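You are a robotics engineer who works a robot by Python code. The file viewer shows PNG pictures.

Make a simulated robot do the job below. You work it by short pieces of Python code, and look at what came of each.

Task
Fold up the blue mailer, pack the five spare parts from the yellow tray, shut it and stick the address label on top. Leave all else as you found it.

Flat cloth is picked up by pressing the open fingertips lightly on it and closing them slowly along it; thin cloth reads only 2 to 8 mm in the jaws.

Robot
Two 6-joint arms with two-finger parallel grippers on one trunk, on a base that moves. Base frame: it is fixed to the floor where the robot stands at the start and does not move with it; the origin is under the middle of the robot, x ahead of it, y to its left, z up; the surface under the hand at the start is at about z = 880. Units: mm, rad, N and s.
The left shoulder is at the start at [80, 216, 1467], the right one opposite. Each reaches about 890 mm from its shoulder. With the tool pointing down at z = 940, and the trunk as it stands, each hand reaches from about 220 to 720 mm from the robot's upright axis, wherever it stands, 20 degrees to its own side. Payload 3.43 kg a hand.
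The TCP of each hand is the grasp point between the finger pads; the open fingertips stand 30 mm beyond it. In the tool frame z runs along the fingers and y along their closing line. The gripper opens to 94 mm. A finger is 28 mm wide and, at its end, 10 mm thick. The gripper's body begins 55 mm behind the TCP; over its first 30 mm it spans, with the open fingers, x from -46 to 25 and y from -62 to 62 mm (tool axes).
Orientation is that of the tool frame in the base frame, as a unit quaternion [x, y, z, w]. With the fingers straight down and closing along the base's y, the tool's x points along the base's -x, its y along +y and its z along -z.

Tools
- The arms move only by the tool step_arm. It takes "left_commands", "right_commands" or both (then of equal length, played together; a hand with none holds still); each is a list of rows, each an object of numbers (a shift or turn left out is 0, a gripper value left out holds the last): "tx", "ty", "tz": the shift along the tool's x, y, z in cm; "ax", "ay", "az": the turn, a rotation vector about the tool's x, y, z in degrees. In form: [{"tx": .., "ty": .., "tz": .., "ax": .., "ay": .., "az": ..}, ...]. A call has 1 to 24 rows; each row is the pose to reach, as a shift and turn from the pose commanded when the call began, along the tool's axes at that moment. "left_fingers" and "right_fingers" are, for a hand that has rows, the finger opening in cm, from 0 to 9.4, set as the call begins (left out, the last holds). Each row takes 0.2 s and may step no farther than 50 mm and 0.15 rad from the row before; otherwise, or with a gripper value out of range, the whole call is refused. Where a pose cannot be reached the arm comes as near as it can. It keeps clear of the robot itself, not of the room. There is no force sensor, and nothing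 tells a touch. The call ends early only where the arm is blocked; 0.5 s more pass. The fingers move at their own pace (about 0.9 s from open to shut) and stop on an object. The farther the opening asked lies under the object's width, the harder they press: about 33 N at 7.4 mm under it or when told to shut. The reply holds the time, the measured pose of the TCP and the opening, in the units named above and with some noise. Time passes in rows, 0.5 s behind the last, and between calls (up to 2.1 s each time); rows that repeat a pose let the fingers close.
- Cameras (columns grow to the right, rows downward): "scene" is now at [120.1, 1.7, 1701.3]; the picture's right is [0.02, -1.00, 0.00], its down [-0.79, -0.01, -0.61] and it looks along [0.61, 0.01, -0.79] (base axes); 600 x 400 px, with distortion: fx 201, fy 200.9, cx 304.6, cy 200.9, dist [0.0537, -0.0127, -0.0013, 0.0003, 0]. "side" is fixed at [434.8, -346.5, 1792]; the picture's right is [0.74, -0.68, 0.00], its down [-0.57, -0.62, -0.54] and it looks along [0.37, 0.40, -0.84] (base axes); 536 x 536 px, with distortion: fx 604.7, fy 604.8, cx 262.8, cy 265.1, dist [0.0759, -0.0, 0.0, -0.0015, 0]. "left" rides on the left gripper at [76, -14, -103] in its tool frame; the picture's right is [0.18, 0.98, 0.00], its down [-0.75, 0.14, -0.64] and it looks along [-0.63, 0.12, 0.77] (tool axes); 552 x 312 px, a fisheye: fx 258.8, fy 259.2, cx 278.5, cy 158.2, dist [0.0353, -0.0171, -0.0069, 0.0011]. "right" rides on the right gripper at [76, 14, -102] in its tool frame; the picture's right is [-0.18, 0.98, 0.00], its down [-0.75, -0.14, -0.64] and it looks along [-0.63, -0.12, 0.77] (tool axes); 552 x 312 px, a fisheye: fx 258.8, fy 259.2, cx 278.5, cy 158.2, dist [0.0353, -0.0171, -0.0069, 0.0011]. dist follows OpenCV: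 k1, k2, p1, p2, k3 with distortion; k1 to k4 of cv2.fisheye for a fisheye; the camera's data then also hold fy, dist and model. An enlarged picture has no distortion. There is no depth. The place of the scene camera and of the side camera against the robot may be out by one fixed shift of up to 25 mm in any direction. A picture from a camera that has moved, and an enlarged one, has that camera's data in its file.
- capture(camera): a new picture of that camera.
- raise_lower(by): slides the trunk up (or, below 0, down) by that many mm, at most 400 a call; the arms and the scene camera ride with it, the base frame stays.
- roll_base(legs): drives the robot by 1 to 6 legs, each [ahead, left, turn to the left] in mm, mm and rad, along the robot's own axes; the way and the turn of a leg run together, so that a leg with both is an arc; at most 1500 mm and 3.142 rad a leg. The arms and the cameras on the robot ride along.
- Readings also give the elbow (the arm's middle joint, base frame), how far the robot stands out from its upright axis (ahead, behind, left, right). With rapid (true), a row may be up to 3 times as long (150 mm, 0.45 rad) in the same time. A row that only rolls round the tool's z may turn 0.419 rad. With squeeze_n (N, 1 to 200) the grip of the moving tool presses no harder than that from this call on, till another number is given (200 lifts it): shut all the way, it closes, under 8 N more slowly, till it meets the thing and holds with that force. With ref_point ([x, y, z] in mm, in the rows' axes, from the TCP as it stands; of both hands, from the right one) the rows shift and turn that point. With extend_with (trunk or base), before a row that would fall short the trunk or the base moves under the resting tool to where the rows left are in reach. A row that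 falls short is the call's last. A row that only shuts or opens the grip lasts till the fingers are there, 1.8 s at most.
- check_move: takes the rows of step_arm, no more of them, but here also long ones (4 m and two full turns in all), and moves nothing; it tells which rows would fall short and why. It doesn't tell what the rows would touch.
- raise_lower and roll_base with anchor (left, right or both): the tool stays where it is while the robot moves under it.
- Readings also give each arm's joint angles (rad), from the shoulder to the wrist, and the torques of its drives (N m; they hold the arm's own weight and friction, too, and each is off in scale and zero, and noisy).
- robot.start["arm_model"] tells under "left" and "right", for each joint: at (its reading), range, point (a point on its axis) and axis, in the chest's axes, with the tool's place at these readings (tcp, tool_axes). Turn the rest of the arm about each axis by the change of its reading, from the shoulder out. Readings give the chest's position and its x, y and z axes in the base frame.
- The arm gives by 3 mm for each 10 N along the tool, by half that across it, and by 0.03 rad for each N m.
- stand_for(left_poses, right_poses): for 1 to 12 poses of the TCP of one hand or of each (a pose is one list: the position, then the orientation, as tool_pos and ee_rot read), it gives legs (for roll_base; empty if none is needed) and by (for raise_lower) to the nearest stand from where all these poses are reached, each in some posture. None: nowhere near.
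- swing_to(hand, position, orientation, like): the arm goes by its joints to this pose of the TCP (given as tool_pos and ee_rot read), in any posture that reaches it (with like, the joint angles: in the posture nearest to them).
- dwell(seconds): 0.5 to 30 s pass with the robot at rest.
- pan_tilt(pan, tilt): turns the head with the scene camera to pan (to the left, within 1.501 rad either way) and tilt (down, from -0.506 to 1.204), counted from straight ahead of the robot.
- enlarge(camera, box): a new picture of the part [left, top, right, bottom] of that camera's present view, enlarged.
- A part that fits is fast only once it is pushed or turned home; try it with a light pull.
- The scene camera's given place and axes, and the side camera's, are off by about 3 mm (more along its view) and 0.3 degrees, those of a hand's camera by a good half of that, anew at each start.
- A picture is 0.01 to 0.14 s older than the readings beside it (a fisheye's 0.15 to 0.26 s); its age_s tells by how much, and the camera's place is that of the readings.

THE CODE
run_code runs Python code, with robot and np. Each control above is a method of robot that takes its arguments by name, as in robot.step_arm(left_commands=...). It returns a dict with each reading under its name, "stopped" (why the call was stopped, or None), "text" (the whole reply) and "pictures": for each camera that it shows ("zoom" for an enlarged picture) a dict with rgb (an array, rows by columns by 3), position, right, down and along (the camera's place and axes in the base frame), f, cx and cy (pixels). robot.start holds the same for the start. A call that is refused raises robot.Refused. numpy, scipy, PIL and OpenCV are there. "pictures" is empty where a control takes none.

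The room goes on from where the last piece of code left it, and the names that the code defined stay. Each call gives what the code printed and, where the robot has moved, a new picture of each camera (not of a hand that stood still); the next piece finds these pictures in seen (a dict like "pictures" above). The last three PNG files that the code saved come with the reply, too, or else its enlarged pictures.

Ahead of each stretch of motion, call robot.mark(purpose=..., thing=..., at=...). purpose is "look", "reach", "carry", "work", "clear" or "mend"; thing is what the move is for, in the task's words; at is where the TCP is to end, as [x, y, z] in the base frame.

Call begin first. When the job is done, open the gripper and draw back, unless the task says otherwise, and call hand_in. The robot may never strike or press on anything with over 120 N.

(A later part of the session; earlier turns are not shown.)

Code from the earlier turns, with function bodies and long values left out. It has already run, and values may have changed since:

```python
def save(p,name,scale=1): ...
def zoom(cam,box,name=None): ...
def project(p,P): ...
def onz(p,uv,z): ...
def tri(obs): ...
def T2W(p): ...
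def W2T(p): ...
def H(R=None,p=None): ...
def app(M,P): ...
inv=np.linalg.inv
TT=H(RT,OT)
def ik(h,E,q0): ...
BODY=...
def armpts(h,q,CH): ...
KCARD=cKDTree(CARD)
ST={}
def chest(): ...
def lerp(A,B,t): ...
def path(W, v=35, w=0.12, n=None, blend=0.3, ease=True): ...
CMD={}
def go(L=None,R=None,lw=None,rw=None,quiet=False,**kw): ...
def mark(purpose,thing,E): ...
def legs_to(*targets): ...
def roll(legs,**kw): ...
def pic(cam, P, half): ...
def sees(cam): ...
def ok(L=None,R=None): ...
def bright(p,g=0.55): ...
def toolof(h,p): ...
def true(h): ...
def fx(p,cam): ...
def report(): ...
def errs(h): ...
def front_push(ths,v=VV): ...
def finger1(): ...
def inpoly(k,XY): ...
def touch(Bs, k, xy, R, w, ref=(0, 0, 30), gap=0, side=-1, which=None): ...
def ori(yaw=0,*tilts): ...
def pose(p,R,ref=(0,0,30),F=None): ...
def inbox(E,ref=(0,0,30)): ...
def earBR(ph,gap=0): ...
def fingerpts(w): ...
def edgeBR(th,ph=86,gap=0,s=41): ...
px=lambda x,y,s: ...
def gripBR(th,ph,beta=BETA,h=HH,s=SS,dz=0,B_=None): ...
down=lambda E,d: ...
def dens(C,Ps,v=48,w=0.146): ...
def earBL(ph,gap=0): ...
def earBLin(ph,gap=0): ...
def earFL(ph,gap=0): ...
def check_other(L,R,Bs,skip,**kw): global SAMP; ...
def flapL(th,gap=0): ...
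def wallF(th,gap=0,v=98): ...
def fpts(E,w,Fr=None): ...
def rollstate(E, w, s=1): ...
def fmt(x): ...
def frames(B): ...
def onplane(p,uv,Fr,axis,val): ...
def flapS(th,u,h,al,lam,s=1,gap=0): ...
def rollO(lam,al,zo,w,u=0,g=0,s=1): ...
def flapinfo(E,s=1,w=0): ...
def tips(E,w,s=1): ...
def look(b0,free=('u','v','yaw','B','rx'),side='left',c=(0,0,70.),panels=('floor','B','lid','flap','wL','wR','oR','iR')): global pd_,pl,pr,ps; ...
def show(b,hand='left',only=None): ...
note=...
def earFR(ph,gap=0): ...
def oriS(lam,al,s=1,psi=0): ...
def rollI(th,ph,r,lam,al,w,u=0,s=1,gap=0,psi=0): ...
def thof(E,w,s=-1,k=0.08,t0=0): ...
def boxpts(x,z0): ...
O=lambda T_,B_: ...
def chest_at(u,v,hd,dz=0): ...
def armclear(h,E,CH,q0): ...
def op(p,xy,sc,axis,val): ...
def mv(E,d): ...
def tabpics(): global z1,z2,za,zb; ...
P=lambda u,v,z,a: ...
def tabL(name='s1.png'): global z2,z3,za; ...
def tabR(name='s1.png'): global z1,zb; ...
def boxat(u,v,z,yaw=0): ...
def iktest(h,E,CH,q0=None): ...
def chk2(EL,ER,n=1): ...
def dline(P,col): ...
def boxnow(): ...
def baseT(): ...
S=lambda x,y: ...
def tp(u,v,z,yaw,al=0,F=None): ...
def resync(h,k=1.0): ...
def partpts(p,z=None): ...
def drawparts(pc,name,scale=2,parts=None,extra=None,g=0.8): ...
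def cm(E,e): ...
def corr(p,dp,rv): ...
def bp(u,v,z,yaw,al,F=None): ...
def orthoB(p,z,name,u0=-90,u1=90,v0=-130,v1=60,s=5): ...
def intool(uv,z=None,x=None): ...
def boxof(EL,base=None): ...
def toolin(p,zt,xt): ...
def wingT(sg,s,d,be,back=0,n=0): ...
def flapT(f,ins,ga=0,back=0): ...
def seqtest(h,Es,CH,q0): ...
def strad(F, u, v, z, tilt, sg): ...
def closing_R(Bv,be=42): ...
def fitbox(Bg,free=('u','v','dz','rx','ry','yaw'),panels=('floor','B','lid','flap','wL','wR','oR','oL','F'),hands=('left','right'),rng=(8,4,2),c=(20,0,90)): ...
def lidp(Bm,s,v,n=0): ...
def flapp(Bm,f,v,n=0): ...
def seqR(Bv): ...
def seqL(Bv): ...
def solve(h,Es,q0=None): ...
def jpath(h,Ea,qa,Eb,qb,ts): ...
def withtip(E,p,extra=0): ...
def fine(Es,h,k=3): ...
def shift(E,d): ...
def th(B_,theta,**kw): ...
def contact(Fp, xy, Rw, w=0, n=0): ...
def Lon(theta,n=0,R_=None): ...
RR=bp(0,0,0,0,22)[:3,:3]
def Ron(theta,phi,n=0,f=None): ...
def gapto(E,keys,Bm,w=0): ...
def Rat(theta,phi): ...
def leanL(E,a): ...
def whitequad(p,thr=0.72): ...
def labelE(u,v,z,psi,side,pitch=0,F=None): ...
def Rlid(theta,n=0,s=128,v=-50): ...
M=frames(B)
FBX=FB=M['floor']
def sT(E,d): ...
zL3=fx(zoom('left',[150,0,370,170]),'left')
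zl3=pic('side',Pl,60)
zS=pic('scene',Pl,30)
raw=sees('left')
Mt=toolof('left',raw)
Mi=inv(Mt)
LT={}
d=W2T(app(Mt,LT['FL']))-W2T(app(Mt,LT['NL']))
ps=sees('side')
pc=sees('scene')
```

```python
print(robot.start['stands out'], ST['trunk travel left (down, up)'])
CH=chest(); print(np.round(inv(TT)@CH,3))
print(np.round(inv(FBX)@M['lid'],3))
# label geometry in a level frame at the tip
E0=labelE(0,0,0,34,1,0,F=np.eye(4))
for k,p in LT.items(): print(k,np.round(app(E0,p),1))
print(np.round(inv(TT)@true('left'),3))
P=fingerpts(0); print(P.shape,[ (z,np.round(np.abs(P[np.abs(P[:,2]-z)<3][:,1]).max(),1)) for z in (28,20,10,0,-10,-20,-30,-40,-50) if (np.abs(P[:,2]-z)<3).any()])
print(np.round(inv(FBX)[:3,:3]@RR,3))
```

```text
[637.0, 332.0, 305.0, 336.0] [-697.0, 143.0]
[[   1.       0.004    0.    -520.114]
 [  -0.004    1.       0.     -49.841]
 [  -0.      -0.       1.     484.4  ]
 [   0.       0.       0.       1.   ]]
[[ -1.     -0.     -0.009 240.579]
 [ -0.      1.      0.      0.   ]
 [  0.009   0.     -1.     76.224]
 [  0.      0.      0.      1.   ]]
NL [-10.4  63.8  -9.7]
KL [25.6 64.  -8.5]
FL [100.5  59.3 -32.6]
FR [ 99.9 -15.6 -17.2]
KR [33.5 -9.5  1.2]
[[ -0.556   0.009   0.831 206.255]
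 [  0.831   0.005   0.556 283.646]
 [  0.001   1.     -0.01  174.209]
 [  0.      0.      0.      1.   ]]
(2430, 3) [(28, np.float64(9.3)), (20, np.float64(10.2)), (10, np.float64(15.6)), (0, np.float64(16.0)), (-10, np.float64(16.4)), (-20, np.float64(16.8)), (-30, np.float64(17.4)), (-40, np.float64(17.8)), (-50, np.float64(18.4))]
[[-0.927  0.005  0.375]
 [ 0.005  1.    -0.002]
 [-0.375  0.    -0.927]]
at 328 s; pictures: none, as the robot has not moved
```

```python
from scipy.spatial import cKDTree
def lidz(u): return float((inv(FBX)@M['lid'])[2,3]-0.009*(240.6-u))
print([round(lidz(u),1) for u in(-70,-38,0,48,66)])
LIDZ=lambda u: 73+4*(u+72)/159
EPL=labelE(-38,-44,LIDZ(-38)+17,34,1,21,F=FBX)
qL0=np.array(ST['left_joint angles']); qR0=np.array(ST['right_joint angles'])
def cloud(h,E,CHc,q): return np.r_[armpts(h,q,CHc),app(E,BODY[h])]
print(armpts('left',qL0,CH).shape,BODY['left'].shape)
for (u,v,hd,dz) in [(-520,-50,-20,-101),(-520,-50,-25,-101),(-520,-150,0,-101),(-540,-110,-12,-101),(-520,-50,-20,-20),(-540,-110,-12,-20),(-560,-150,-8,-101),(-560,-150,-8,0)]:
    CHc=chest_at(u,v,hd,dz)
    qL,eL,mL=ik('left',inv(CHc)@EPL,[-0.6,0.2,0,1.6,-1.3,-1.6,-0.4])[:3]
    KL_=cKDTree(cloud('left',EPL,CHc,qL))
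    print((u,v,hd,dz),'L',np.round(qL,2),np.round(eL,1),np.round(mL,2))
    for yaw,al in [(0,22),(0,12),(25,22),(-25,22),(45,22),(-45,22)]:
        E=bp(0,0,0,yaw,al); E=H(E[:3,:3],app(FBX,[48,-20,77])-30*E[:3,2])
        qR,eR,mR=ik('right',inv(CHc)@E,qR0)[:3]
        d=KL_.query(cloud('right',E,CHc,qR))[0].min()
        print('    R',yaw,al,np.round(qR,2),np.round(eR,1),np.round(mR,2),'gap',round(d))
```

```text
[73.4, 73.7, 74.1, 74.5, 74.7]
(1286, 3) (1344, 3)
(-520, -50, -20, -101) L [-0.74  0.15  0.    1.62 -1.3  -1.78 -0.36] 0.0 [1.12 1.31 0.95 1.56 0.23 2.64]
    R 0 22 [-0.72  0.63  0.    1.32 -0.13 -1.58  0.33] 0.0 [1.15 1.54 1.25 2.73 0.43 2.67] gap 4
    R 0 12 [-0.69  0.75  0.    1.12 -0.07 -1.68  0.32] 0.0 [1.18 1.41 1.09 2.79 0.33 2.68] gap 2
    R 25 22 [-0.65  0.62  0.    1.34  0.06 -1.57 -0.14] 0.0 [1.22 1.55 1.23 2.81 0.43 2.86] gap 1
    R -25 22 [-0.77  0.69  0.    1.2  -0.29 -1.63  0.8 ] 0.0 [1.1  1.47 1.16 2.58 0.38 2.21] gap 2
    R 45 22 [-0.59  0.65  0.    1.28  0.2  -1.6  -0.51] 0.0 [1.27 1.52 1.25 2.67 0.41 2.49] gap 2
    R -45 22 [-0.8   0.79  0.    1.02 -0.36 -1.67  1.16] 0.0 [1.07 1.38 0.99 2.5  0.34 1.84] gap 15
(-520, -50, -25, -101) L [-0.67  0.1   0.    1.68 -1.31 -1.8  -0.37] 0.0 [1.19 1.25 0.88 1.56 0.21 2.63]
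    R 0 22 [-0.79  0.68  0.    1.21 -0.13 -1.53  0.32] 0.0 [1.08 1.48 1.18 2.74 0.47 2.68] gap 1
    R 0 12 [-0.77  0.82  0.    1.   -0.07 -1.62  0.31] 0.0 [1.1  1.34 0.96 2.8  0.39 2.69] gap 17
    R 25 22 [-0.72  0.67  0.    1.23  0.06 -1.53 -0.15] 0.0 [1.15 1.49 1.2  2.8  0.48 2.85] gap 2
    R -25 22 [-0.84  0.76  0.    1.08 -0.28 -1.57  0.8 ] 0.0 [1.02 1.41 1.05 2.58 0.43 2.21] gap 8
    R 45 22 [-0.67  0.71  0.    1.17  0.2  -1.55 -0.53] 0.0 [1.2  1.46 1.14 2.66 0.46 2.47] gap 2
    R -45 22 [-0.87  0.86  0.    0.89 -0.36 -1.6   1.17] 0.0 [1.   1.31 0.85 2.5  0.41 1.83] gap 33
(-520, -150, 0, -101) L [-0.87  0.12  0.    1.66 -1.26 -1.57 -0.43] 0.0 [1.   1.28 0.91 1.6  0.44 2.57]
    R 0 22 [-0.58  0.54  0.    1.47 -0.2  -1.68  0.51] 0.0 [1.29 1.63 1.09 2.66 0.33 2.49] gap 1
    R 0 12 [-0.54  0.64  0.    1.33 -0.11 -1.79  0.5 ] 0.0 [1.33 1.52 1.24 2.75 0.22 2.51] gap 1
    R 25 22 [-0.5   0.51  0.    1.53 -0.02 -1.65  0.05] 0.0 [1.36 1.66 1.04 2.84 0.36 2.95] gap 1
    R -25 22 [-0.62  0.62  0.    1.34 -0.34 -1.74  0.96] 0.0 [1.24 1.55 1.23 2.53 0.26 2.04] gap 1
    R 45 22 [-0.45  0.52  0.    1.51  0.13 -1.66 -0.31] 0.0 [1.42 1.65 1.06 2.73 0.35 2.69] gap 2
    R -45 22 [-0.64  0.71  0.    1.17 -0.39 -1.8   1.31] 0.0 [1.23 1.46 1.14 2.47 0.21 1.69] gap 2
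(-540, -110, -12, -101) L [-0.73  0.12  0.    1.66 -1.28 -1.64 -0.41] 0.0 [1.13 1.28 0.91 1.59 0.37 2.59]
    R 0 22 [-0.68  0.67  0.    1.25 -0.17 -1.57  0.43] 0.0 [1.19 1.5  1.21 2.7  0.44 2.57] gap 1
    R 0 12 [-0.65  0.79  0.    1.05 -0.09 -1.65  0.42] 0.0 [1.22 1.37 1.02 2.78 0.35 2.59] gap 5
    R 25 22 [-0.61  0.64  0.    1.29  0.02 -1.55 -0.04] 0.0 [1.26 1.52 1.26 2.85 0.46 2.96] gap 2
    R -25 22 [-0.73  0.75  0.    1.1  -0.31 -1.61  0.9 ] 0.0 [1.14 1.42 1.06 2.55 0.4  2.1 ] gap 4
    R 45 22 [-0.56  0.66  0.    1.25  0.16 -1.57 -0.42] 0.0 [1.31 1.5  1.22 2.7  0.44 2.59] gap 2
    R -45 22 [-0.75  0.85  0.    0.89 -0.37 -1.64  1.27] 0.0 [1.12 1.31 0.86 2.49 0.36 1.73] gap 27
(-520, -50, -20, -20) L [-0.74  0.16  0.    1.35 -1.26 -1.7  -0.11] 0.0 [1.12 1.32 1.21 1.6  0.3  2.89]
    R 0 22 [-0.72  0.59  0.    1.13 -0.13 -1.36  0.36] 0.0 [1.15 1.57 1.09 2.73 0.65 2.64] gap 5
    R 0 12 [-0.69  0.73  0.    0.91 -0.07 -1.44  0.34] 0.0 [1.18 1.43 0.88 2.79 0.56 2.67] gap 40
    R 25 22 [-0.65  0.58  0.    1.15  0.06 -1.35 -0.15] 0.0 [1.22 1.59 1.11 2.81 0.66 2.85] gap 2
    R -25 22 [-0.77  0.67  0.    0.99 -0.29 -1.4   0.86] 0.0 [1.1  1.49 0.95 2.57 0.61 2.14] gap 22
    R 45 22 [-0.59  0.61  0.    1.09  0.2  -1.37 -0.56] 0.0 [1.27 1.55 1.05 2.66 0.64 2.45] gap 3
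    R -45 22 [-0.8   0.79  0.    0.77 -0.36 -1.43  1.25] 0.0 [1.07 1.38 0.73 2.5  0.58 1.75] gap 50
(-540, -110, -12, -20) L [-0.73  0.13  0.    1.39 -1.27 -1.56 -0.17] 0.0 [1.13 1.28 1.17 1.59 0.44 2.84]
    R 0 22 [-0.68  0.63  0.    1.05 -0.17 -1.34  0.47] 0.0 [1.19 1.53 1.01 2.69 0.67 2.53] gap 15
    R 0 12 [-0.65  0.78  0.    0.82 -0.09 -1.41  0.44] 0.0 [1.22 1.38 0.78 2.77 0.6  2.56] gap 52
    R 25 22 [-0.61  0.61  0.    1.1   0.02 -1.32 -0.04] 0.0 [1.26 1.56 1.06 2.85 0.69 2.96] gap 2
    R -25 22 [-0.73  0.73  0.    0.87 -0.31 -1.38  0.97] 0.0 [1.14 1.43 0.83 2.55 0.63 2.03] gap 38
    R 45 22 [-0.56  0.63  0.    1.05  0.17 -1.34 -0.45] 0.0 [1.31 1.53 1.02 2.7  0.67 2.55] gap 3
    R -45 22 [-0.75  0.89  0.    0.57 -0.38 -1.37  1.38] 0.0 [1.12 1.27 0.53 2.48 0.64 1.62] gap 75
(-560, -150, -8, -101) L [-0.69  0.12  0.    1.67 -1.25 -1.53 -0.45] 0.0 [1.18 1.27 0.9  1.61 0.48 2.55]
    R 0 22 [-0.66  0.74  0.    1.12 -0.19 -1.52  0.49] 0.0 [1.21 1.43 1.09 2.68 0.49 2.51] gap 1
    R 0 12 [-0.63  0.87  0.    0.9  -0.1  -1.58  0.47] 0.0 [1.24 1.29 0.86 2.77 0.42 2.53] gap 18
    R 25 22 [-0.6   0.7   0.    1.18 -0.01 -1.5   0.01] 0.0 [1.27 1.46 1.15 2.86 0.51 2.99] gap 2
    R -25 22 [-0.71  0.83  0.    0.93 -0.32 -1.55  0.97] 0.0 [1.16 1.33 0.9  2.54 0.45 2.03] gap 15
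    R 45 22 [-0.55  0.72  0.    1.15  0.14 -1.51 -0.37] 0.0 [1.32 1.44 1.11 2.72 0.5  2.63] gap 1
    R -45 22 [-0.73  0.98  0.    0.65 -0.38 -1.55  1.36] 0.0 [1.14 1.19 0.62 2.49 0.46 1.65] gap 55
(-560, -150, -8, 0) L [-0.69  0.13  0.    1.33 -1.28 -1.43 -0.14] 0.0 [1.18 1.29 1.24 1.58 0.57 2.86]
    R 0 22 [-0.66  0.73  0.    0.81 -0.2  -1.21  0.55] 0.0 [1.21 1.43 0.78 2.66 0.8  2.45] gap 38
    R 0 12 [-0.63  0.95  0.    0.43 -0.1  -1.19  0.51] 0.0 [1.24 1.22 0.39 2.76 0.81 2.49] gap 52
    R 25 22 [-0.6   0.68  0.    0.9  -0.01 -1.2   0.02] 0.0 [1.27 1.48 0.86 2.86 0.81 2.99] gap 2
    R -25 22 [-0.71  0.9   0.    0.49 -0.34 -1.19  1.09] 0.0 [1.16 1.27 0.46 2.52 0.81 1.91] gap 58
    R 45 22 [-0.55  0.71  0.    0.85  0.15 -1.21 -0.42] 0.0 [1.32 1.45 0.81 2.71 0.8  2.59] gap 3
    R -45 22 [-0.73  0.99  0.    0.33 -0.38 -1.26  1.47] 21.2 [1.14 1.18 0.3  2.48 0.75 1.54] gap 75
at 328 s; pictures: none, as the robot has not moved
```

```python
def rpin(u,v,z,yaw,al):
    E=bp(0,0,0,yaw,al); return H(E[:3,:3],app(FBX,[u,v,z])-30*E[:3,2])
ELW=H(EPL[:3,:3],EPL[:3,3]-45*EPL[:3,2])
for (u,v,hd,dz) in [(-520,-50,-12,0),(-520,-50,-20,0),(-520,-100,-8,0),(-530,-110,-12,0),(-520,-150,0,0),(-540,-150,-6,0),(-520,-200,0,0),(-520,-50,-20,40),(-520,-150,0,40),(-520,-110,-12,40)]:
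    CHc=chest_at(u,v,hd,dz); X=CH@inv(CHc)
    qL,eL,mL=ik('left',inv(CHc)@EPL,[-0.6,0.2,0,1.6,-1.3,-1.6,-0.4])[:3]
    KL_=cKDTree(np.r_[cloud('left',EPL,CHc,qL),cloud('left',ELW,CHc,ik('left',inv(CHc)@ELW,qL)[0])])
    out=[]
    for yaw,al in [(0,15),(0,5),(-25,15),(-40,20)]:
        E=rpin(48,-20,77,yaw,al)
        qR,eR,mR=ik('right',inv(CHc)@E,qR0)[:3]
        d=KL_.query(cloud('right',E,CHc,qR))[0].min(); out.append((yaw,al,round(d),round(float(eR)),round(float(min(mR)),2)))
    up=H(None,[0,0,60])@EPL
    print((u,v,hd,dz),np.round(qL,2),out)
    print('   ',chk2([X@up,X@EPL,X@ELW],[CMD['right']@H(None,[0,0,0]) if 0 else H(None,[0,-150,120])@CMD['right']]*3))
```

```text
(-520, -50, -12, 0) [-0.85  0.27  0.    1.15 -1.25 -1.64 -0.03] [(0, 15, 13, 0, 0.56), (0, 5, 49, 0, 0.49), (-25, 15, 24, 0, 0.53), (-40, 20, 27, 0, 0.53)]
    ok
(-520, -50, -20, 0) [-0.74  0.18  0.    1.27 -1.25 -1.68 -0.05] [(0, 15, 36, 0, 0.65), (0, 5, 64, 0, 0.52), (-25, 15, 51, 0, 0.63), (-40, 20, 55, 0, 0.65)]
    ok
(-520, -100, -8, 0) [-0.84  0.18  0.    1.27 -1.27 -1.58 -0.08] [(0, 15, 21, 0, 0.56), (0, 5, 51, 0, 0.49), (-25, 15, 35, 0, 0.53), (-40, 20, 42, 0, 0.53)]
    ok
(-530, -110, -12, 0) [-0.75  0.13  0.    1.34 -1.27 -1.56 -0.1 ] [(0, 15, 43, 0, 0.65), (0, 5, 64, 0, 0.51), (-25, 15, 62, 0, 0.63), (-40, 20, 70, 0, 0.61)]
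    ok
(-520, -150, 0, 0) [-0.87  0.14  0.    1.32 -1.28 -1.47 -0.12] [(0, 15, 20, 0, 0.53), (0, 5, 42, 0, 0.46), (-25, 15, 32, 0, 0.49), (-40, 20, 41, 0, 0.49)]
    ok
(-540, -150, -6, 0) [-0.75  0.12  0.    1.35 -1.28 -1.46 -0.13] [(0, 15, 47, 0, 0.65), (0, 5, 64, 0, 0.44), (-25, 15, 65, 0, 0.65), (-40, 20, 70, 0, 0.5)]
    ok
(-520, -200, 0, 0) [-0.78  0.04  0.    1.45 -1.28 -1.39 -0.17] [(0, 15, 36, 0, 0.59), (0, 5, 64, 0, 0.56), (-25, 15, 51, 0, 0.58), (-40, 20, 65, 0, 0.59)]
    ok
(-520, -50, -20, 40) [-0.74  0.22  0.    1.09 -1.24 -1.63  0.09] [(0, 15, 48, 0, 0.7), (0, 5, 64, 10, 0.28), (-25, 15, 67, 0, 0.53), (-40, 20, 70, 0, 0.38)]
    ok
(-520, -150, 0, 40) [-0.87  0.18  0.    1.14 -1.29 -1.43  0.01] [(0, 15, 44, 0, 0.66), (0, 5, 64, 0, 0.61), (-25, 15, 60, 0, 0.63), (-40, 20, 68, 0, 0.63)]
    ok
(-520, -110, -12, 40) [-0.77  0.15  0.    1.18 -1.27 -1.54  0.03] [(0, 15, 48, 0, 0.76), (0, 5, 64, 0, 0.18), (-25, 15, 67, 0, 0.59), (-40, 20, 70, 0, 0.41)]
    ok
at 328 s; pictures: scene, side
```

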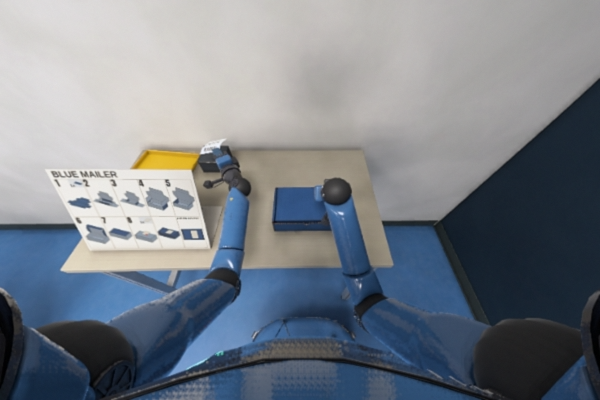

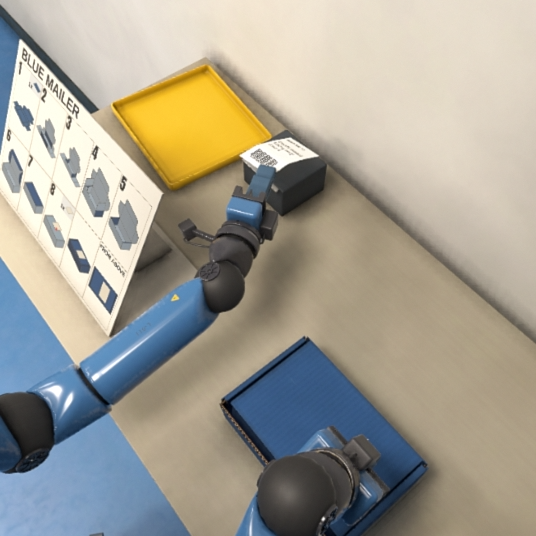

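```python
for (u,v,hd,dz) in [(-570,-140,-10,-101),(-585,-140,-10,-101),(-570,-110,-15,-101),(-590,-90,-15,-101),(-600,-150,-5,-101),(-600,-120,-10,-101)]:
    CHc=chest_at(u,v,hd,dz); X=CH@inv(CHc)
    qL,eL,mL=ik('left',inv(CHc)@EPL,[-0.6,0.2,0,1.6,-1.3,-1.6,-0.4])[:3]
    KL_=cKDTree(np.r_[cloud('left',EPL,CHc,qL),cloud('left',ELW,CHc,ik('left',inv(CHc)@ELW,qL)[0])])
    out=[]
    for yaw,al in [(0,15),(0,10),(-20,15),(-34,20),(-34,15)]:
        E=rpin(48,-20,77,yaw,al)
        qR,eR,mR=ik('right',inv(CHc)@E,qR0)[:3]
        d=KL_.query(cloud('right',E,CHc,qR))[0].min(); out.append((yaw,al,round(d),round(float(eR)),round(float(min(mR)),2),round(qR[3],2)))
    up=H(None,[0,0,60])@EPL; ER=rpin(48,-20,77,-25,15)
    print((u,v,hd,dz),np.round(qL,2),out)
    print('   ',chk2([X@up,X@EPL,X@ELW],[X@H(None,[0,-80,120])@ER,X@ER,X@ER]))
```

```text
(-570, -140, -10, -101) [-0.66  0.13  0.    1.65 -1.25 -1.53 -0.44] [(0, 15, 15, 0, 0.49, np.float64(0.88)), (0, 10, 30, 0, 0.48, np.float64(0.71)), (-20, 15, 29, 0, 0.49, np.float64(0.75)), (-34, 20, 40, 0, 0.5, np.float64(0.69)), (-34, 15, 46, 0, 0.51, np.float64(0.6))]
    left hand would fall short: row 1 (row 1: the arm would meet the other arm; short by 62.0 mm and 0.087 rad; the last pose is in reach with the trunk moved by 50.0 mm; with extend_with the robot looks for a place from which the row
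(-585, -140, -10, -101) [-0.63  0.16  0.    1.61 -1.25 -1.51 -0.44] [(0, 15, 28, 0, 0.55, np.float64(0.75)), (0, 10, 51, 0, 0.48, np.float64(0.52)), (-20, 15, 47, 0, 0.55, np.float64(0.59)), (-34, 20, 59, 0, 0.47, np.float64(0.5)), (-34, 15, 69, 0, 0.18, np.float64(0.22))]
    ok
(-570, -110, -15, -101) [-0.63  0.14  0.    1.63 -1.27 -1.59 -0.42] [(0, 15, 25, 0, 0.52, np.float64(0.82)), (0, 10, 42, 0, 0.53, np.float64(0.63)), (-20, 15, 41, 0, 0.53, np.float64(0.7)), (-34, 20, 52, 0, 0.54, np.float64(0.65)), (-34, 15, 59, 0, 0.49, np.float64(0.53))]
    left hand would fall short: row 1 (row 1: the arm would meet the other arm; short by 56.0 mm and 0.087 rad; the last pose is in reach with the trunk moved by 50.0 mm; with extend_with the robot looks for a place from which the row
(-590, -90, -15, -101) [-0.62  0.22  0.    1.53 -1.26 -1.58 -0.4 ] [(0, 15, 38, 0, 0.58, np.float64(0.71)), (0, 10, 55, 0, 0.39, np.float64(0.43)), (-20, 15, 58, 0, 0.52, np.float64(0.56)), (-34, 20, 65, 0, 0.47, np.float64(0.51)), (-34, 15, 69, 1, 0.15, np.float64(0.18))]
    ok
(-600, -150, -5, -101) [-0.66  0.23  0.    1.52 -1.24 -1.45 -0.44] [(0, 15, 26, 0, 0.54, np.float64(0.76)), (0, 10, 48, 0, 0.51, np.float64(0.55)), (-20, 15, 44, 0, 0.56, np.float64(0.61)), (-34, 20, 56, 0, 0.49, np.float64(0.52)), (-34, 15, 69, 0, 0.3, np.float64(0.33))]
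    ok
(-600, -120, -10, -101) [-0.64  0.23  0.    1.52 -1.25 -1.51 -0.42] [(0, 15, 36, 0, 0.58, np.float64(0.69)), (0, 10, 55, 0, 0.36, np.float64(0.39)), (-20, 15, 57, 0, 0.48, np.float64(0.52)), (-34, 20, 65, 0, 0.39, np.float64(0.42)), (-34, 15, 69, 4, 0.28, np.float64(0.32))]
    ok
at 328 s; pictures: scene, side
```

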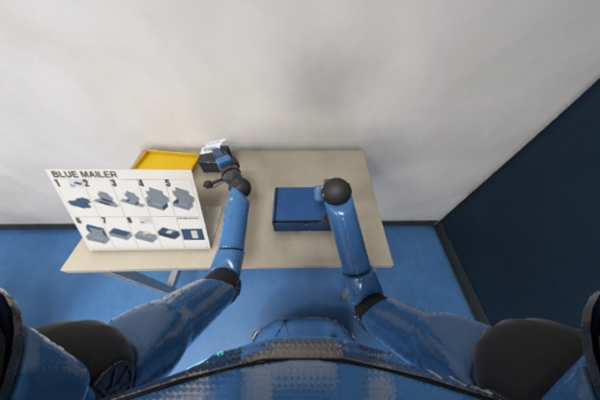

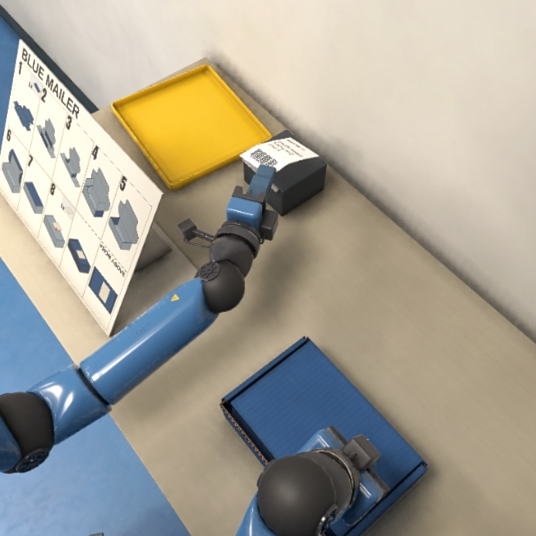

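```python
TG=(-535,-125,-11)
b0=np.array([-520.1,-49.8,-0.2])
for t in np.linspace(0,1,6):
    b=b0+(np.array(TG)-b0)*t; C=chest_at(*b,-101.6); X=C@inv(CH)
    E=X@true('left'); cl=np.r_[armpts('left',qL0,C),app(E,BODY['left'])]
    lab=W2T(app(E,np.array(list(LT.values()))))
    print(round(t,1),'card',round(KCARD.query(cl)[0].min()),'label umax',lab[:,0].max().round(),'Ltip',W2T(app(E,[0,0,30])).round(),'Rtip',W2T(app(X@true('right'),[0,0,30])).round())
CHc=chest_at(*TG,0); X=CH@inv(CHc)
qL,eL,mL=ik('left',inv(CHc)@EPL,[-0.6,0.2,0,1.6,-1.3,-1.6,-0.4])[:3]; print(np.round(qL,2))
KL_=cKDTree(np.r_[cloud('left',EPL,CHc,qL),cloud('left',ELW,CHc,ik('left',inv(CHc)@ELW,qL)[0])])
for yaw,al in [(0,15),(0,10),(0,8),(-15,12),(-25,15)]:
    for p in [(48,-20),(62,14),(62,-54)]:
        E=rpin(*p,77,yaw,al); qR,eR,mR=ik('right',inv(CHc)@E,qR0)[:3]
        print(yaw,al,p,np.round(qR,2),round(float(eR)),round(KL_.query(cloud('right',E,CHc,qR))[0].min()))
ER=rpin(48,-20,77,0,10); up=H(None,[0,0,60])@EPL
print(chk2([X@up,X@EPL,X@EPL,X@ELW],[X@H(None,[0,-80,90])@ER,X@H(None,[0,0,40])@ER,X@ER,X@ER]))
print(legs_to(TG))
```

```text
0.0 card 52 label umax 331.0 Ltip [231. 301. 174.] Rtip [  51. -135.  119.]
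0.2 card 74 label umax 343.0 Ltip [241. 257. 174.] Rtip [  44. -171.  119.]
0.4 card 101 label umax 354.0 Ltip [249. 213. 174.] Rtip [  37. -207.  119.]
0.6 card 133 label umax 363.0 Ltip [257. 169. 174.] Rtip [  28. -244.  119.]
0.8 card 167 label umax 371.0 Ltip [263. 124. 174.] Rtip [  19. -280.  119.]
1.0 card 203 label umax 378.0 Ltip [269.  79. 174.] Rtip [  10. -315.  119.]
[-0.73  0.11  0.    1.36 -1.27 -1.53 -0.12]
0 15 (48, -20) [-0.67  0.73  0.    0.84 -0.12 -1.34  0.48] 0 48
0 15 (62, 14) [-0.71  0.91  0.    0.5  -0.14 -1.18  0.55] 0 83
0 15 (62, -54) [-0.61  0.72  0.    0.85 -0.11 -1.34  0.42] 0 31
0 10 (48, -20) [-0.65  0.82  0.    0.68 -0.08 -1.35  0.47] 0 55
0 10 (62, 14) [-0.69  0.96  0.    0.41 -0.09 -1.22  0.51] 8 91
0 10 (62, -54) [-0.59  0.82  0.    0.69 -0.07 -1.35  0.4 ] 0 42
0 8 (48, -20) [-0.65  0.87  0.    0.59 -0.06 -1.34  0.46] 0 59
0 8 (62, 14) [-0.69  1.04  0.    0.25 -0.07 -1.17  0.51] 18 93
0 8 (62, -54) [-0.59  0.86  0.    0.61 -0.05 -1.34  0.4 ] 0 47
-15 12 (48, -20) [-0.68  0.82  0.    0.67 -0.14 -1.34  0.76] 0 69
-15 12 (62, 14) [-0.72  1.04  0.    0.25 -0.16 -1.14  0.83] 13 100
-15 12 (62, -54) [-0.62  0.81  0.    0.7  -0.13 -1.35  0.7 ] 0 59
-25 15 (48, -20) [-0.7   0.82  0.    0.67 -0.22 -1.34  0.97] 0 67
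-25 15 (62, 14) [-0.74  1.03  0.    0.25 -0.23 -1.15  1.05] 14 96
-25 15 (62, -54) [-0.64  0.8   0.    0.7  -0.21 -1.34  0.91] 0 62
ok
[[-7.1, -76.2, -0.1851]]
at 328 s; pictures: scene, side
```

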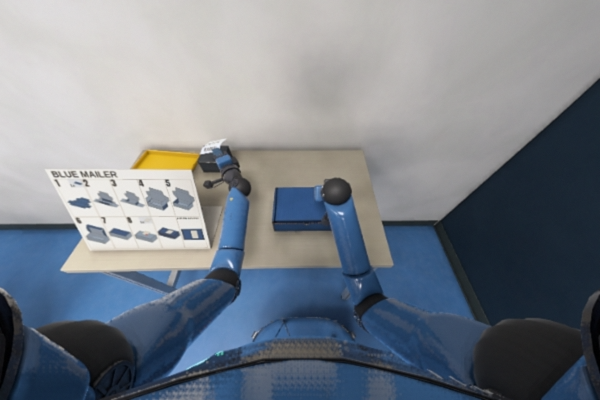

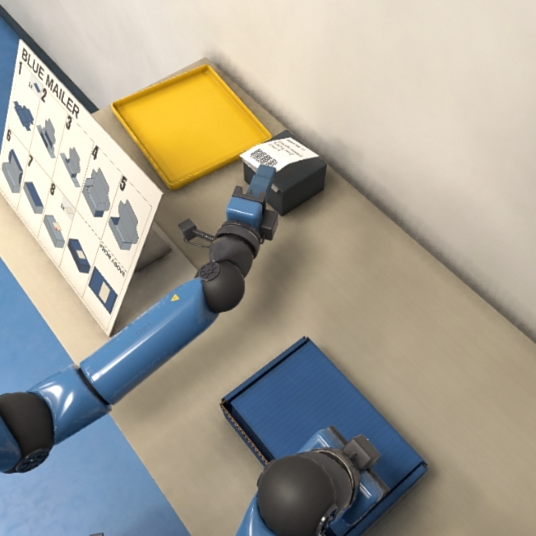

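```python
TG=(-527,-130,-11)
mark('carry','address label',EPL)
roll(legs_to(TG))
c0=chest(); r=note(robot.raise_lower(by=88)); c1=chest()
for h in CMD: CMD[h]=c1@inv(c0)@CMD[h]
print(r['stopped'],baseT(),W2T(ST['chest position'])); report()
CH=chest()
for h in CMD: print(h,np.round(errs(h),1))
```

```text
None base [95.6, -225.9, -0.263] [-527.291 -130.093  485.3  ]
left tip [275.2  74.2 175.9] err [ 1.8  0.4 -5. ] rot err [-0.17  0.45 -0.2 ] w 0.0 tq [0.32, 13.27, 0.32, 7.88, -0.77, 0.65, -0.29]
right tip [  19.1 -318.3  117.8] err [-0.9 -2.2 -4.4] rot err [0.15 0.19 0.18] w 0.0 tq [-0.54, 13.15, 0.17, 5.85, -0.26, 0.61, -0.03]
None [-526.2 -129.1  -10.8] [-526.161 -129.106  573.2  ]
left tip [275.8  76.5 262.5] err [ 1.6  1.4 -5.8] rot err [-0.16  0.53 -0.15] w 0.0 tq [0.19, 14.12, 0.98, 8.25, -0.65, 0.71, -0.2]
right tip [  19.8 -318.2  205. ] err [-1.2 -3.2 -5. ] rot err [0.19 0.31 0.22] w 0.0 tq [-0.43, 13.84, 0.02, 5.88, -0.35, 0.52, -0.01]
left [[ 1.1 -0.2 -5. ]
 [ 1.2  0.6 -3.9]
 [ 1.5  1.4 -5.5]]
right [[-1.1 -2.9 -5.4]
 [-0.9 -2.6 -4.5]
 [-1.  -3.3 -4.9]]
at 331 s; pictures: scene, right, left, side
```

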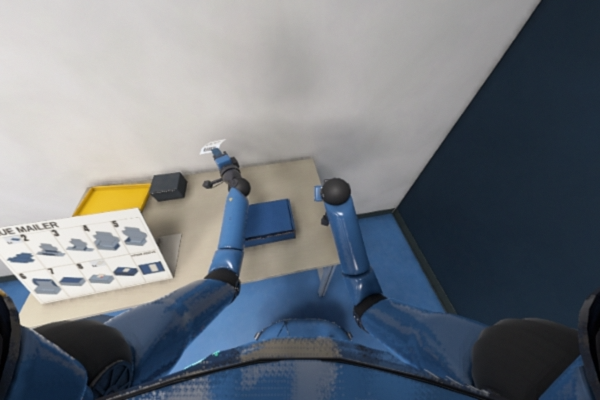

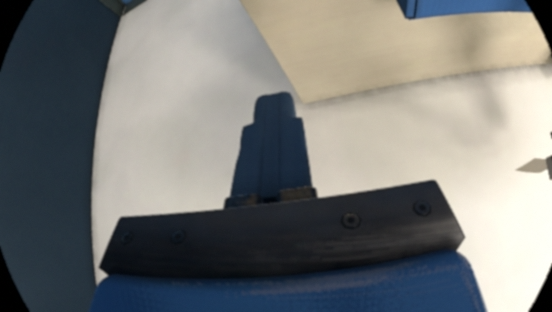

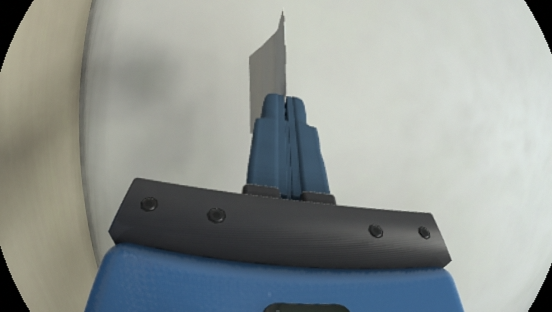

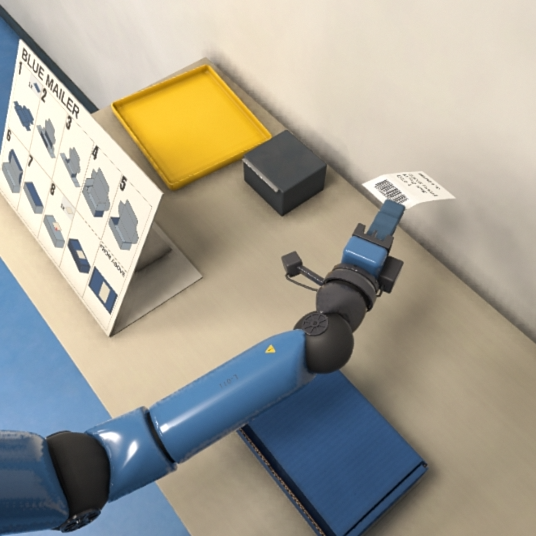

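```python
eL=(0.5,0.5,-3.0)
EH=labelE(-22,-44,LIDZ(50)+84,35,1,21,F=FBX)
mid=lerp(CMD['left'],cm(EH,eL),0.55); mid=sT(mid,[0,0,22])
PL=path([CMD['left'],mid,cm(EH,eL)],v=36,w=0.1)
print(len(PL),ok(PL,None))
q=np.array(ST['left_joint angles']); qR=np.array(ST['right_joint angles']); KR_=cKDTree(cloud('right',true('right'),CH,qR))
for E in PL:
    q=ik('left',inv(CH)@E,q)[0]; cl=cloud('left',E,CH,q); cb=app(inv(FBX),cl)
    over=cb[(np.abs(cb[:,0])<95)&(np.abs(cb[:,1])<130)]
    print(W2T(app(E,[0,0,30])).round(),np.round(q,2),'R gap',round(KR_.query(cl)[0].min()),'over box z',over[:,2].min().round() if len(over) else None,'label zmin',W2T(app(E,np.array(list(LT.values()))))[:,2].min().round())
```

```text
11 True
[259.  65. 264.] [-0.03  0.31  0.    1.47 -1.27 -0.67 -0.38] R gap 177 over box z 199.0 label zmin 230.0
[233.  46. 258.] [-0.09  0.26  0.    1.55 -1.24 -0.77 -0.43] R gap 149 over box z 201.0 label zmin 219.0
[206.  27. 250.] [-0.16  0.21  0.    1.61 -1.24 -0.87 -0.46] R gap 121 over box z 195.0 label zmin 208.0
[179.   8. 243.] [-0.23  0.18  0.    1.66 -1.24 -0.98 -0.48] R gap 94 over box z 188.0 label zmin 196.0
[152. -10. 234.] [-0.3   0.15  0.    1.69 -1.25 -1.08 -0.48] R gap 69 over box z 181.0 label zmin 184.0
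[126. -29. 223.] [-0.38  0.12  0.    1.71 -1.26 -1.18 -0.48] R gap 49 over box z 172.0 label zmin 170.0
[100. -47. 211.] [-0.46  0.11  0.    1.71 -1.27 -1.28 -0.47] R gap 36 over box z 162.0 label zmin 155.0
[ 75. -65. 198.] [-0.54  0.1   0.    1.7  -1.28 -1.38 -0.45] R gap 18 over box z 151.0 label zmin 139.0
[ 49. -82. 184.] [-0.61  0.1   0.    1.68 -1.28 -1.48 -0.42] R gap 2 over box z 139.0 label zmin 121.0
[  24. -100.  169.] [-0.69  0.1   0.    1.64 -1.28 -1.57 -0.39] R gap 4 over box z 126.0 label zmin 104.0
[  14. -107.  163.] [-0.72  0.11  0.    1.63 -1.27 -1.61 -0.38] R gap 2 over box z 122.0 label zmin 97.0
at 331 s; pictures: scene, side
```

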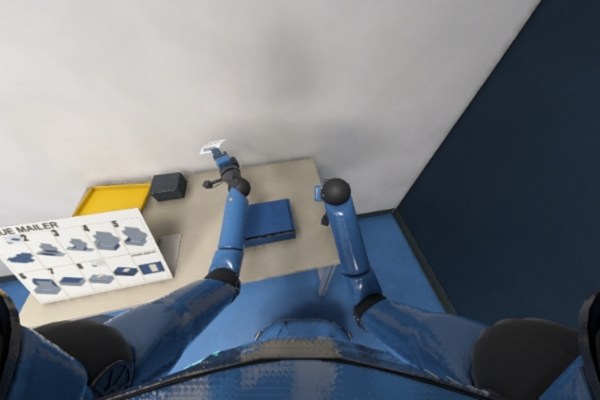

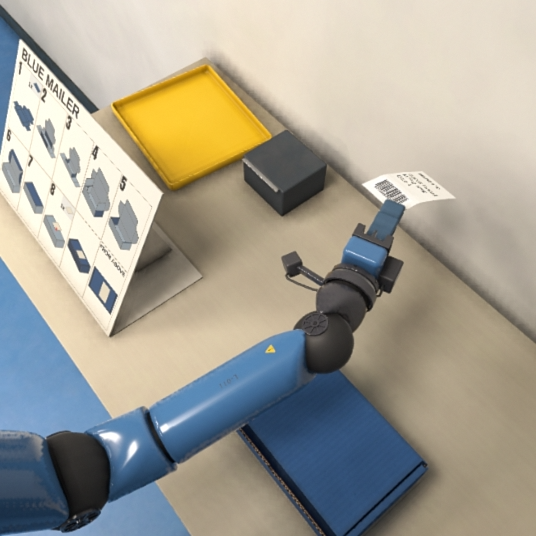

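```python
pside=fx(sees('side'),'side'); pscene=fx(sees('scene'),'scene')
print(W2T(np.array(pside['position'])),W2T(np.array(pscene['position'])))
qLh=solve('left',[CMD['left'],mid,EH])[-1]; KLh=cKDTree(cloud('left',EH,CH,qLh))
qLp=ik('left',inv(CH)@EPL,qLh)[0]; KLp=cKDTree(cloud('left',EPL,CH,qLp))
labc=app(FBX,np.array([[66,18,76],[66,-58,76],[-48,18,76],[-48,-58,76],[10,-58,76]]))
def occl(cl,cam):
    K=cKDTree(cl); c=np.array(cam['position'])
    return [round(K.query(p+np.linspace(0.03,1,200)[:,None]*(c-p))[0].min()) for p in labc]
print('L occl',occl(cloud('left',EH,CH,qLh),pside),occl(cloud('left',EH,CH,qLh),pscene))
for p in [(60,-170,190),(70,-200,190),(60,-150,220),(80,-220,170),(60,-120,200),(50,-60,190)]:
    E=rpin(*p,-10,13); q_,e_,m_=ik('right',inv(CH)@E,qR)[:3]; cl=cloud('right',E,CH,q_)
    print(p,np.round(q_,2),round(float(e_)),'gap',round(KLh.query(cl)[0].min()),round(KLp.query(cl)[0].min()),occl(cl,pside),occl(cl,pscene))
for yaw,al in[(-10,13),(-15,12),(0,10),(-20,15)]:
    E=rpin(48,-20,77,yaw,al); q_,e_,m_=ik('right',inv(CH)@E,qR)[:3]; cl=cloud('right',E,CH,q_)
    print(yaw,al,np.round(q_,2),round(float(e_)),'gap',round(KLp.query(cl)[0].min()),occl(cl,pside))
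```

```text
[-193.141 -222.689  927.035] [-420.948 -152.657  818.024]
L occl [93, 67, 54, 3, 30] [67, 20, 51, 11, 9]
(60, -170, 190) [-0.43  0.66  0.    1.38 -0.09 -1.83  0.38] 0 gap 5 61 [73, 29, 93, 47, 29] [109, 60, 138, 89, 82]
(70, -200, 190) [-0.38  0.67  0.    1.36 -0.08 -1.82  0.33] 0 gap 8 69 [103, 58, 119, 73, 61] [140, 90, 158, 109, 105]
(60, -150, 220) [-0.47  0.7   0.    1.4  -0.1  -1.89  0.4 ] 0 gap 10 68 [53, 9, 75, 30, 10] [95, 55, 123, 75, 69]
(80, -220, 170) [-0.34  0.67  0.    1.3  -0.07 -1.75  0.3 ] 0 gap 10 70 [125, 79, 139, 91, 84] [161, 107, 172, 123, 120]
(60, -120, 200) [-0.52  0.71  0.    1.32 -0.11 -1.83  0.46] 0 gap 3 66 [28, 2, 53, 8, 1] [66, 30, 104, 57, 47]
(50, -60, 190) [-0.62  0.73  0.    1.24 -0.13 -1.78  0.56] 0 gap 11 70 [1, 3, 5, 2, 4] [15, 2, 61, 17, 4]
-10 13 [-0.69  0.75  0.    0.85 -0.14 -1.42  0.67] 0 gap 52 [2, 4, 3, 2, 2]
-15 12 [-0.69  0.78  0.    0.8  -0.14 -1.43  0.76] 0 gap 59 [1, 1, 4, 5, 3]
0 10 [-0.66  0.78  0.    0.81 -0.08 -1.43  0.47] 0 gap 55 [3, 2, 3, 5, 3]
-20 15 [-0.71  0.76  0.    0.83 -0.2  -1.42  0.87] 0 gap 52 [2, 4, 5, 3, 4]
at 331 s; pictures: none, as the robot has not moved
```

```python
PIT=14
EH=labelE(-28,-44,LIDZ(50)+70,35,1,PIT,F=FBX)
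EPL=labelE(-37,-44,LIDZ(-38)+17,35,1,PIT,F=FBX)
# left hand against lid and front wall
def boxclear(E,w=0,h='left'):
    P=np.r_[fingerpts(w),BODY[h]]; c=app(inv(FBX)@E,P)
    lid=c[(c[:,0]>-73)&(c[:,0]<90)&(np.abs(c[:,1])<126)]
    dl=(lid[:,2]-LIDZ(lid[:,0])).min() if len(lid) else 99
    wall=np.array([[-80-6*z/75.5,v,z] for z in np.linspace(0,75.5,30) for v in np.linspace(-126,126,100)])
    return round(float(dl),1),round(float(cKDTree(wall).query(c)[0].min()),1)
print(boxclear(EPL),boxclear(EPL,5),boxclear(H(EPL[:3,:3],EPL[:3,3]-30*EPL[:3,2]),5))
eR=(-1,-2.5,-4)
EWR=rpin(78,-205,175,-12,13)
mid=sT(lerp(CMD['left'],cm(EH,eL),0.55),[0,0,14])
PL=path([CMD['left'],mid,cm(EH,eL)],v=33,w=0.1)
PR=path([CMD['right'],cm(EWR,eR)],n=len(PL))
print(len(PL),len(PR),ok(PL,PR))
q=np.array(ST['left_joint angles']); qr=np.array(ST['right_joint angles'])
for E,E2 in zip(PL,PR):
    q=ik('left',inv(CH)@E,q)[0]; qr=ik('right',inv(CH)@E2,qr)[0]; cl=cloud('left',E,CH,q); cr=cloud('right',E2,CH,qr); cb=app(inv(FBX),cl)
    over=cb[(np.abs(cb[:,0])<95)&(np.abs(cb[:,1])<130)]
    print(W2T(app(E,[0,0,30])).round(),np.round(q,2),np.round(qr[5],2),'R gap',round(cKDTree(cr).query(cl)[0].min()),'over box z',over[:,2].min().round() if len(over) else None,'label zmin',W2T(app(E,np.array(list(LT.values()))))[:,2].min().round())
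```

```text
(4.4, 4.6) (0.6, 4.6) (9.6, 6.8)
12 12 True
[261.  66. 263.] [-0.02  0.31  0.    1.46 -1.29 -0.66 -0.35] -1.67 R gap 171 over box z 198.0 label zmin 229.0
[236.  49. 255.] [-0.08  0.26  0.    1.52 -1.29 -0.74 -0.36] -1.7 R gap 140 over box z 196.0 label zmin 218.0
[211.  32. 246.] [-0.14  0.21  0.    1.57 -1.3  -0.83 -0.37] -1.72 R gap 109 over box z 188.0 label zmin 207.0
[186.  15. 237.] [-0.21  0.18  0.    1.61 -1.31 -0.91 -0.36] -1.74 R gap 85 over box z 179.0 label zmin 196.0
[162.  -2. 227.] [-0.27  0.14  0.    1.63 -1.33 -1.   -0.36] -1.75 R gap 71 over box z 170.0 label zmin 184.0
[137. -19. 216.] [-0.35  0.12  0.    1.65 -1.35 -1.09 -0.34] -1.76 R gap 52 over box z 161.0 label zmin 171.0
[113. -35. 205.] [-0.42  0.1   0.    1.65 -1.36 -1.18 -0.32] -1.77 R gap 43 over box z 151.0 label zmin 158.0
[ 89. -52. 193.] [-0.49  0.08  0.    1.64 -1.37 -1.27 -0.3 ] -1.78 R gap 49 over box z 140.0 label zmin 144.0
[ 65. -68. 181.] [-0.57  0.07  0.    1.62 -1.38 -1.37 -0.27] -1.78 R gap 39 over box z 129.0 label zmin 129.0
[ 41. -84. 168.] [-0.64  0.07  0.    1.59 -1.38 -1.46 -0.24] -1.78 R gap 29 over box z 116.0 label zmin 114.0
[  18. -100.  154.] [-0.72  0.08  0.    1.56 -1.38 -1.54 -0.21] -1.77 R gap 33 over box z 104.0 label zmin 99.0
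[   8. -107.  149.] [-0.74  0.08  0.    1.54 -1.37 -1.58 -0.2 ] -1.77 R gap 36 over box z 100.0 label zmin 93.0
at 331 s; pictures: scene, side
```

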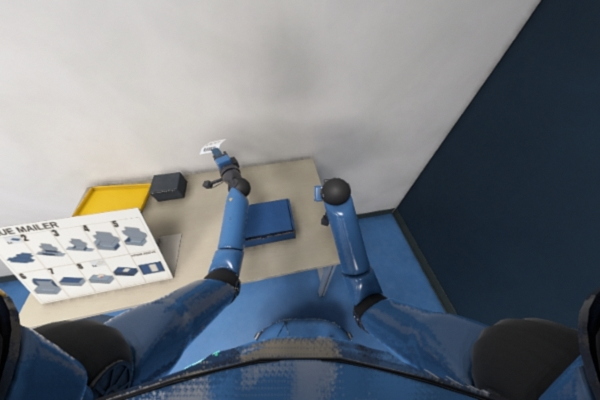

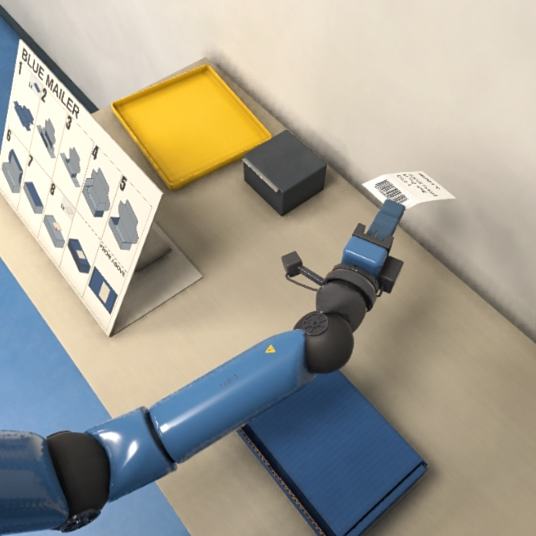

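```python
PL=path([CMD['left'],mid,cm(EH,eL)],n=14); PR=path([CMD['right'],cm(EWR,eR)],n=14)
mark('carry','address label',EH)
go(PL,PR)
CH=chest()
for h in CMD: print(h,np.round(errs(h),1))
print(app(inv(FBX)@true('left'),[0,0,30]))
```

```text
left tip [   8.1 -106.8  147.6] err [-0.1 -0.1 -1.4] rot err [ 0.05  0.34 -0.17] w 0.0 tq [0.21, 8.02, 0.4, 7.16, -1.23, 0.37, -0.23]
right tip [ 115.  -267.7  173.8] err [-2.1 -3.9 -5.2] rot err [0.23 0.25 0.37] w 0.0 tq [-0.03, 22.36, -0.1, 6.48, -0.3, 0.18, -0.12]
left [[-0.2 -0.6 -0.4]
 [ 0.5 -1.6  0.6]
 [-0.1 -0.  -1.3]]
right [[-1.4 -4.4 -4.2]
 [-1.5 -3.8 -4.3]
 [-2.  -4.  -5.2]]
[-28.612 -44.583 147.642]
at 335 s; pictures: scene, right, left, side
```

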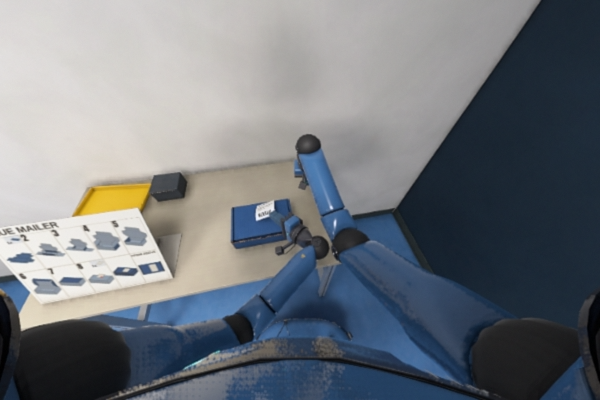

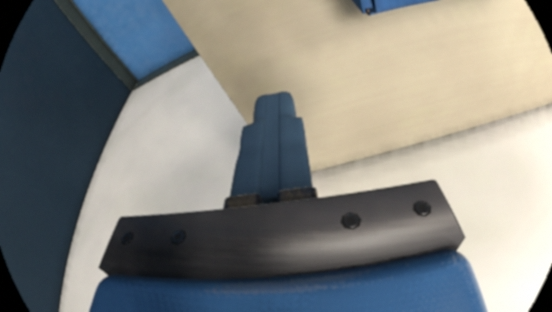

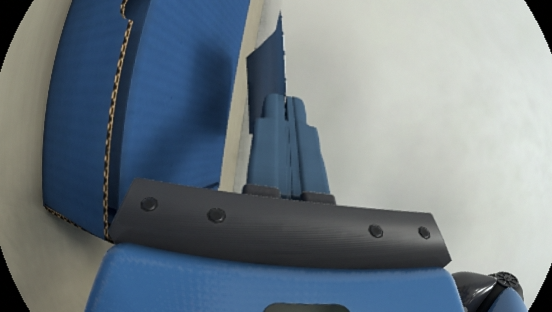

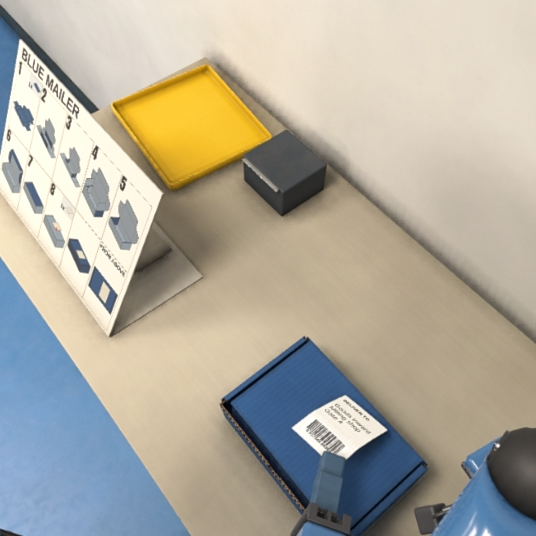

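```python
EL=true('left'); pred={k:app(EL,p) for k,p in LT.items()}
cen=np.mean(list(pred.values()),0)
za=pic('side',cen,95); zb=pic('scene',cen,95)
print(za['rgb'].shape,zb['rgb'].shape)
for k,p in pred.items(): print(k,np.round(app(inv(FBX),p),1),np.round(project(za,p),1),np.round(project(zb,p),1))
save(za,'la.png'); save(zb,'lb.png')
```

```text
(536, 536, 3) (396, 600, 3)
NL [-42.   19.1 141.2] [136.6 283.5] [273.7 232.8]
KL [ -6.8  19.8 133.4] [191.2 241.9] [272.6 212.3]
FL [59.8 16.2 91.5] [288.7 195.6] [278.3 187.5]
FR [ 64.2 -58.7 106.2] [404.5 293.7] [330.6 170.2]
KR [  4.3 -53.5 140.5] [316.4 342.7] [328.6 192.6]
at 335 s; pictures: la.png, lb.png
```

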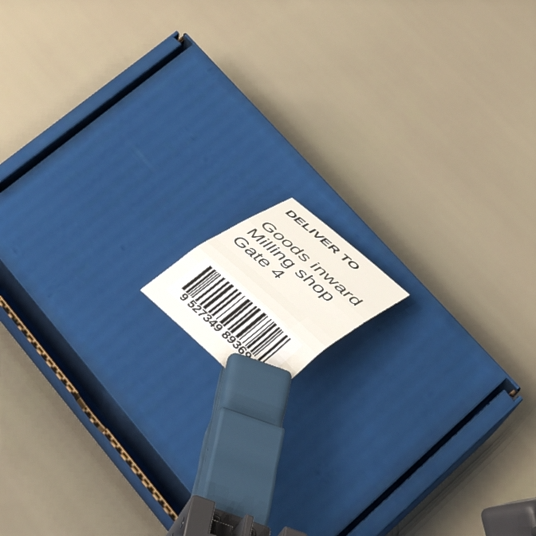

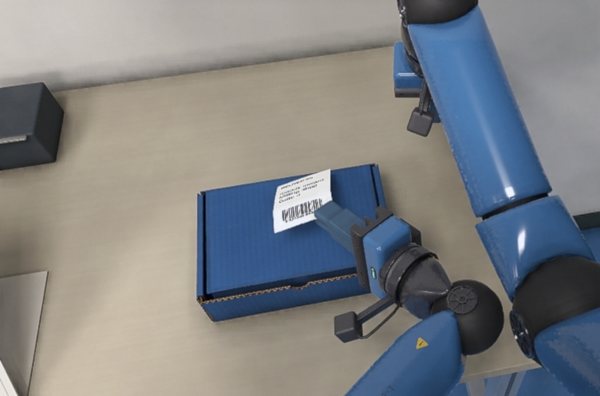

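```python
zl=fx(zoom('left',[190,0,350,160]),'left')
for k,p in pred.items(): print(k,np.round(project(zl,p),1))
save(bright(zl['rgb']) if 0 else zl,'ll.png')
for nm,px in dict(hingeL=(188,44),hingeR=(508,378),).items():
    print(nm,np.round(app(inv(FBX),onz(za,px,T2W([0,0,77])[2])),1))
import PIL.Image as PI, PIL.ImageDraw as PD
im=PI.fromarray(np.array(za['rgb'],np.uint8)); d=PD.Draw(im)
def poly(P,c):
    pts=[tuple(project(za,app(FBX,p))) for p in P]; d.line(pts+[pts[0]],fill=c)
poly([[87,116,77],[87,-116,77],[-72,-116,73],[-72,116,73]],(255,0,0))
poly([[66,18,76.5],[66,-58,76.5],[-48,-58,73.6],[-48,18,73.6]],(0,255,0))
im.save('ov.png')
```

```text
NL [319.8  47.8]
KL [306. 134.]
FL [206.2 233.3]
FR [220.9 472.5]
KR [296.  463.1]
hingeL [ 81.6 117.4  77. ]
hingeR [  84.1 -116.5   77. ]
at 335 s; pictures: ll.png, ov.png
```

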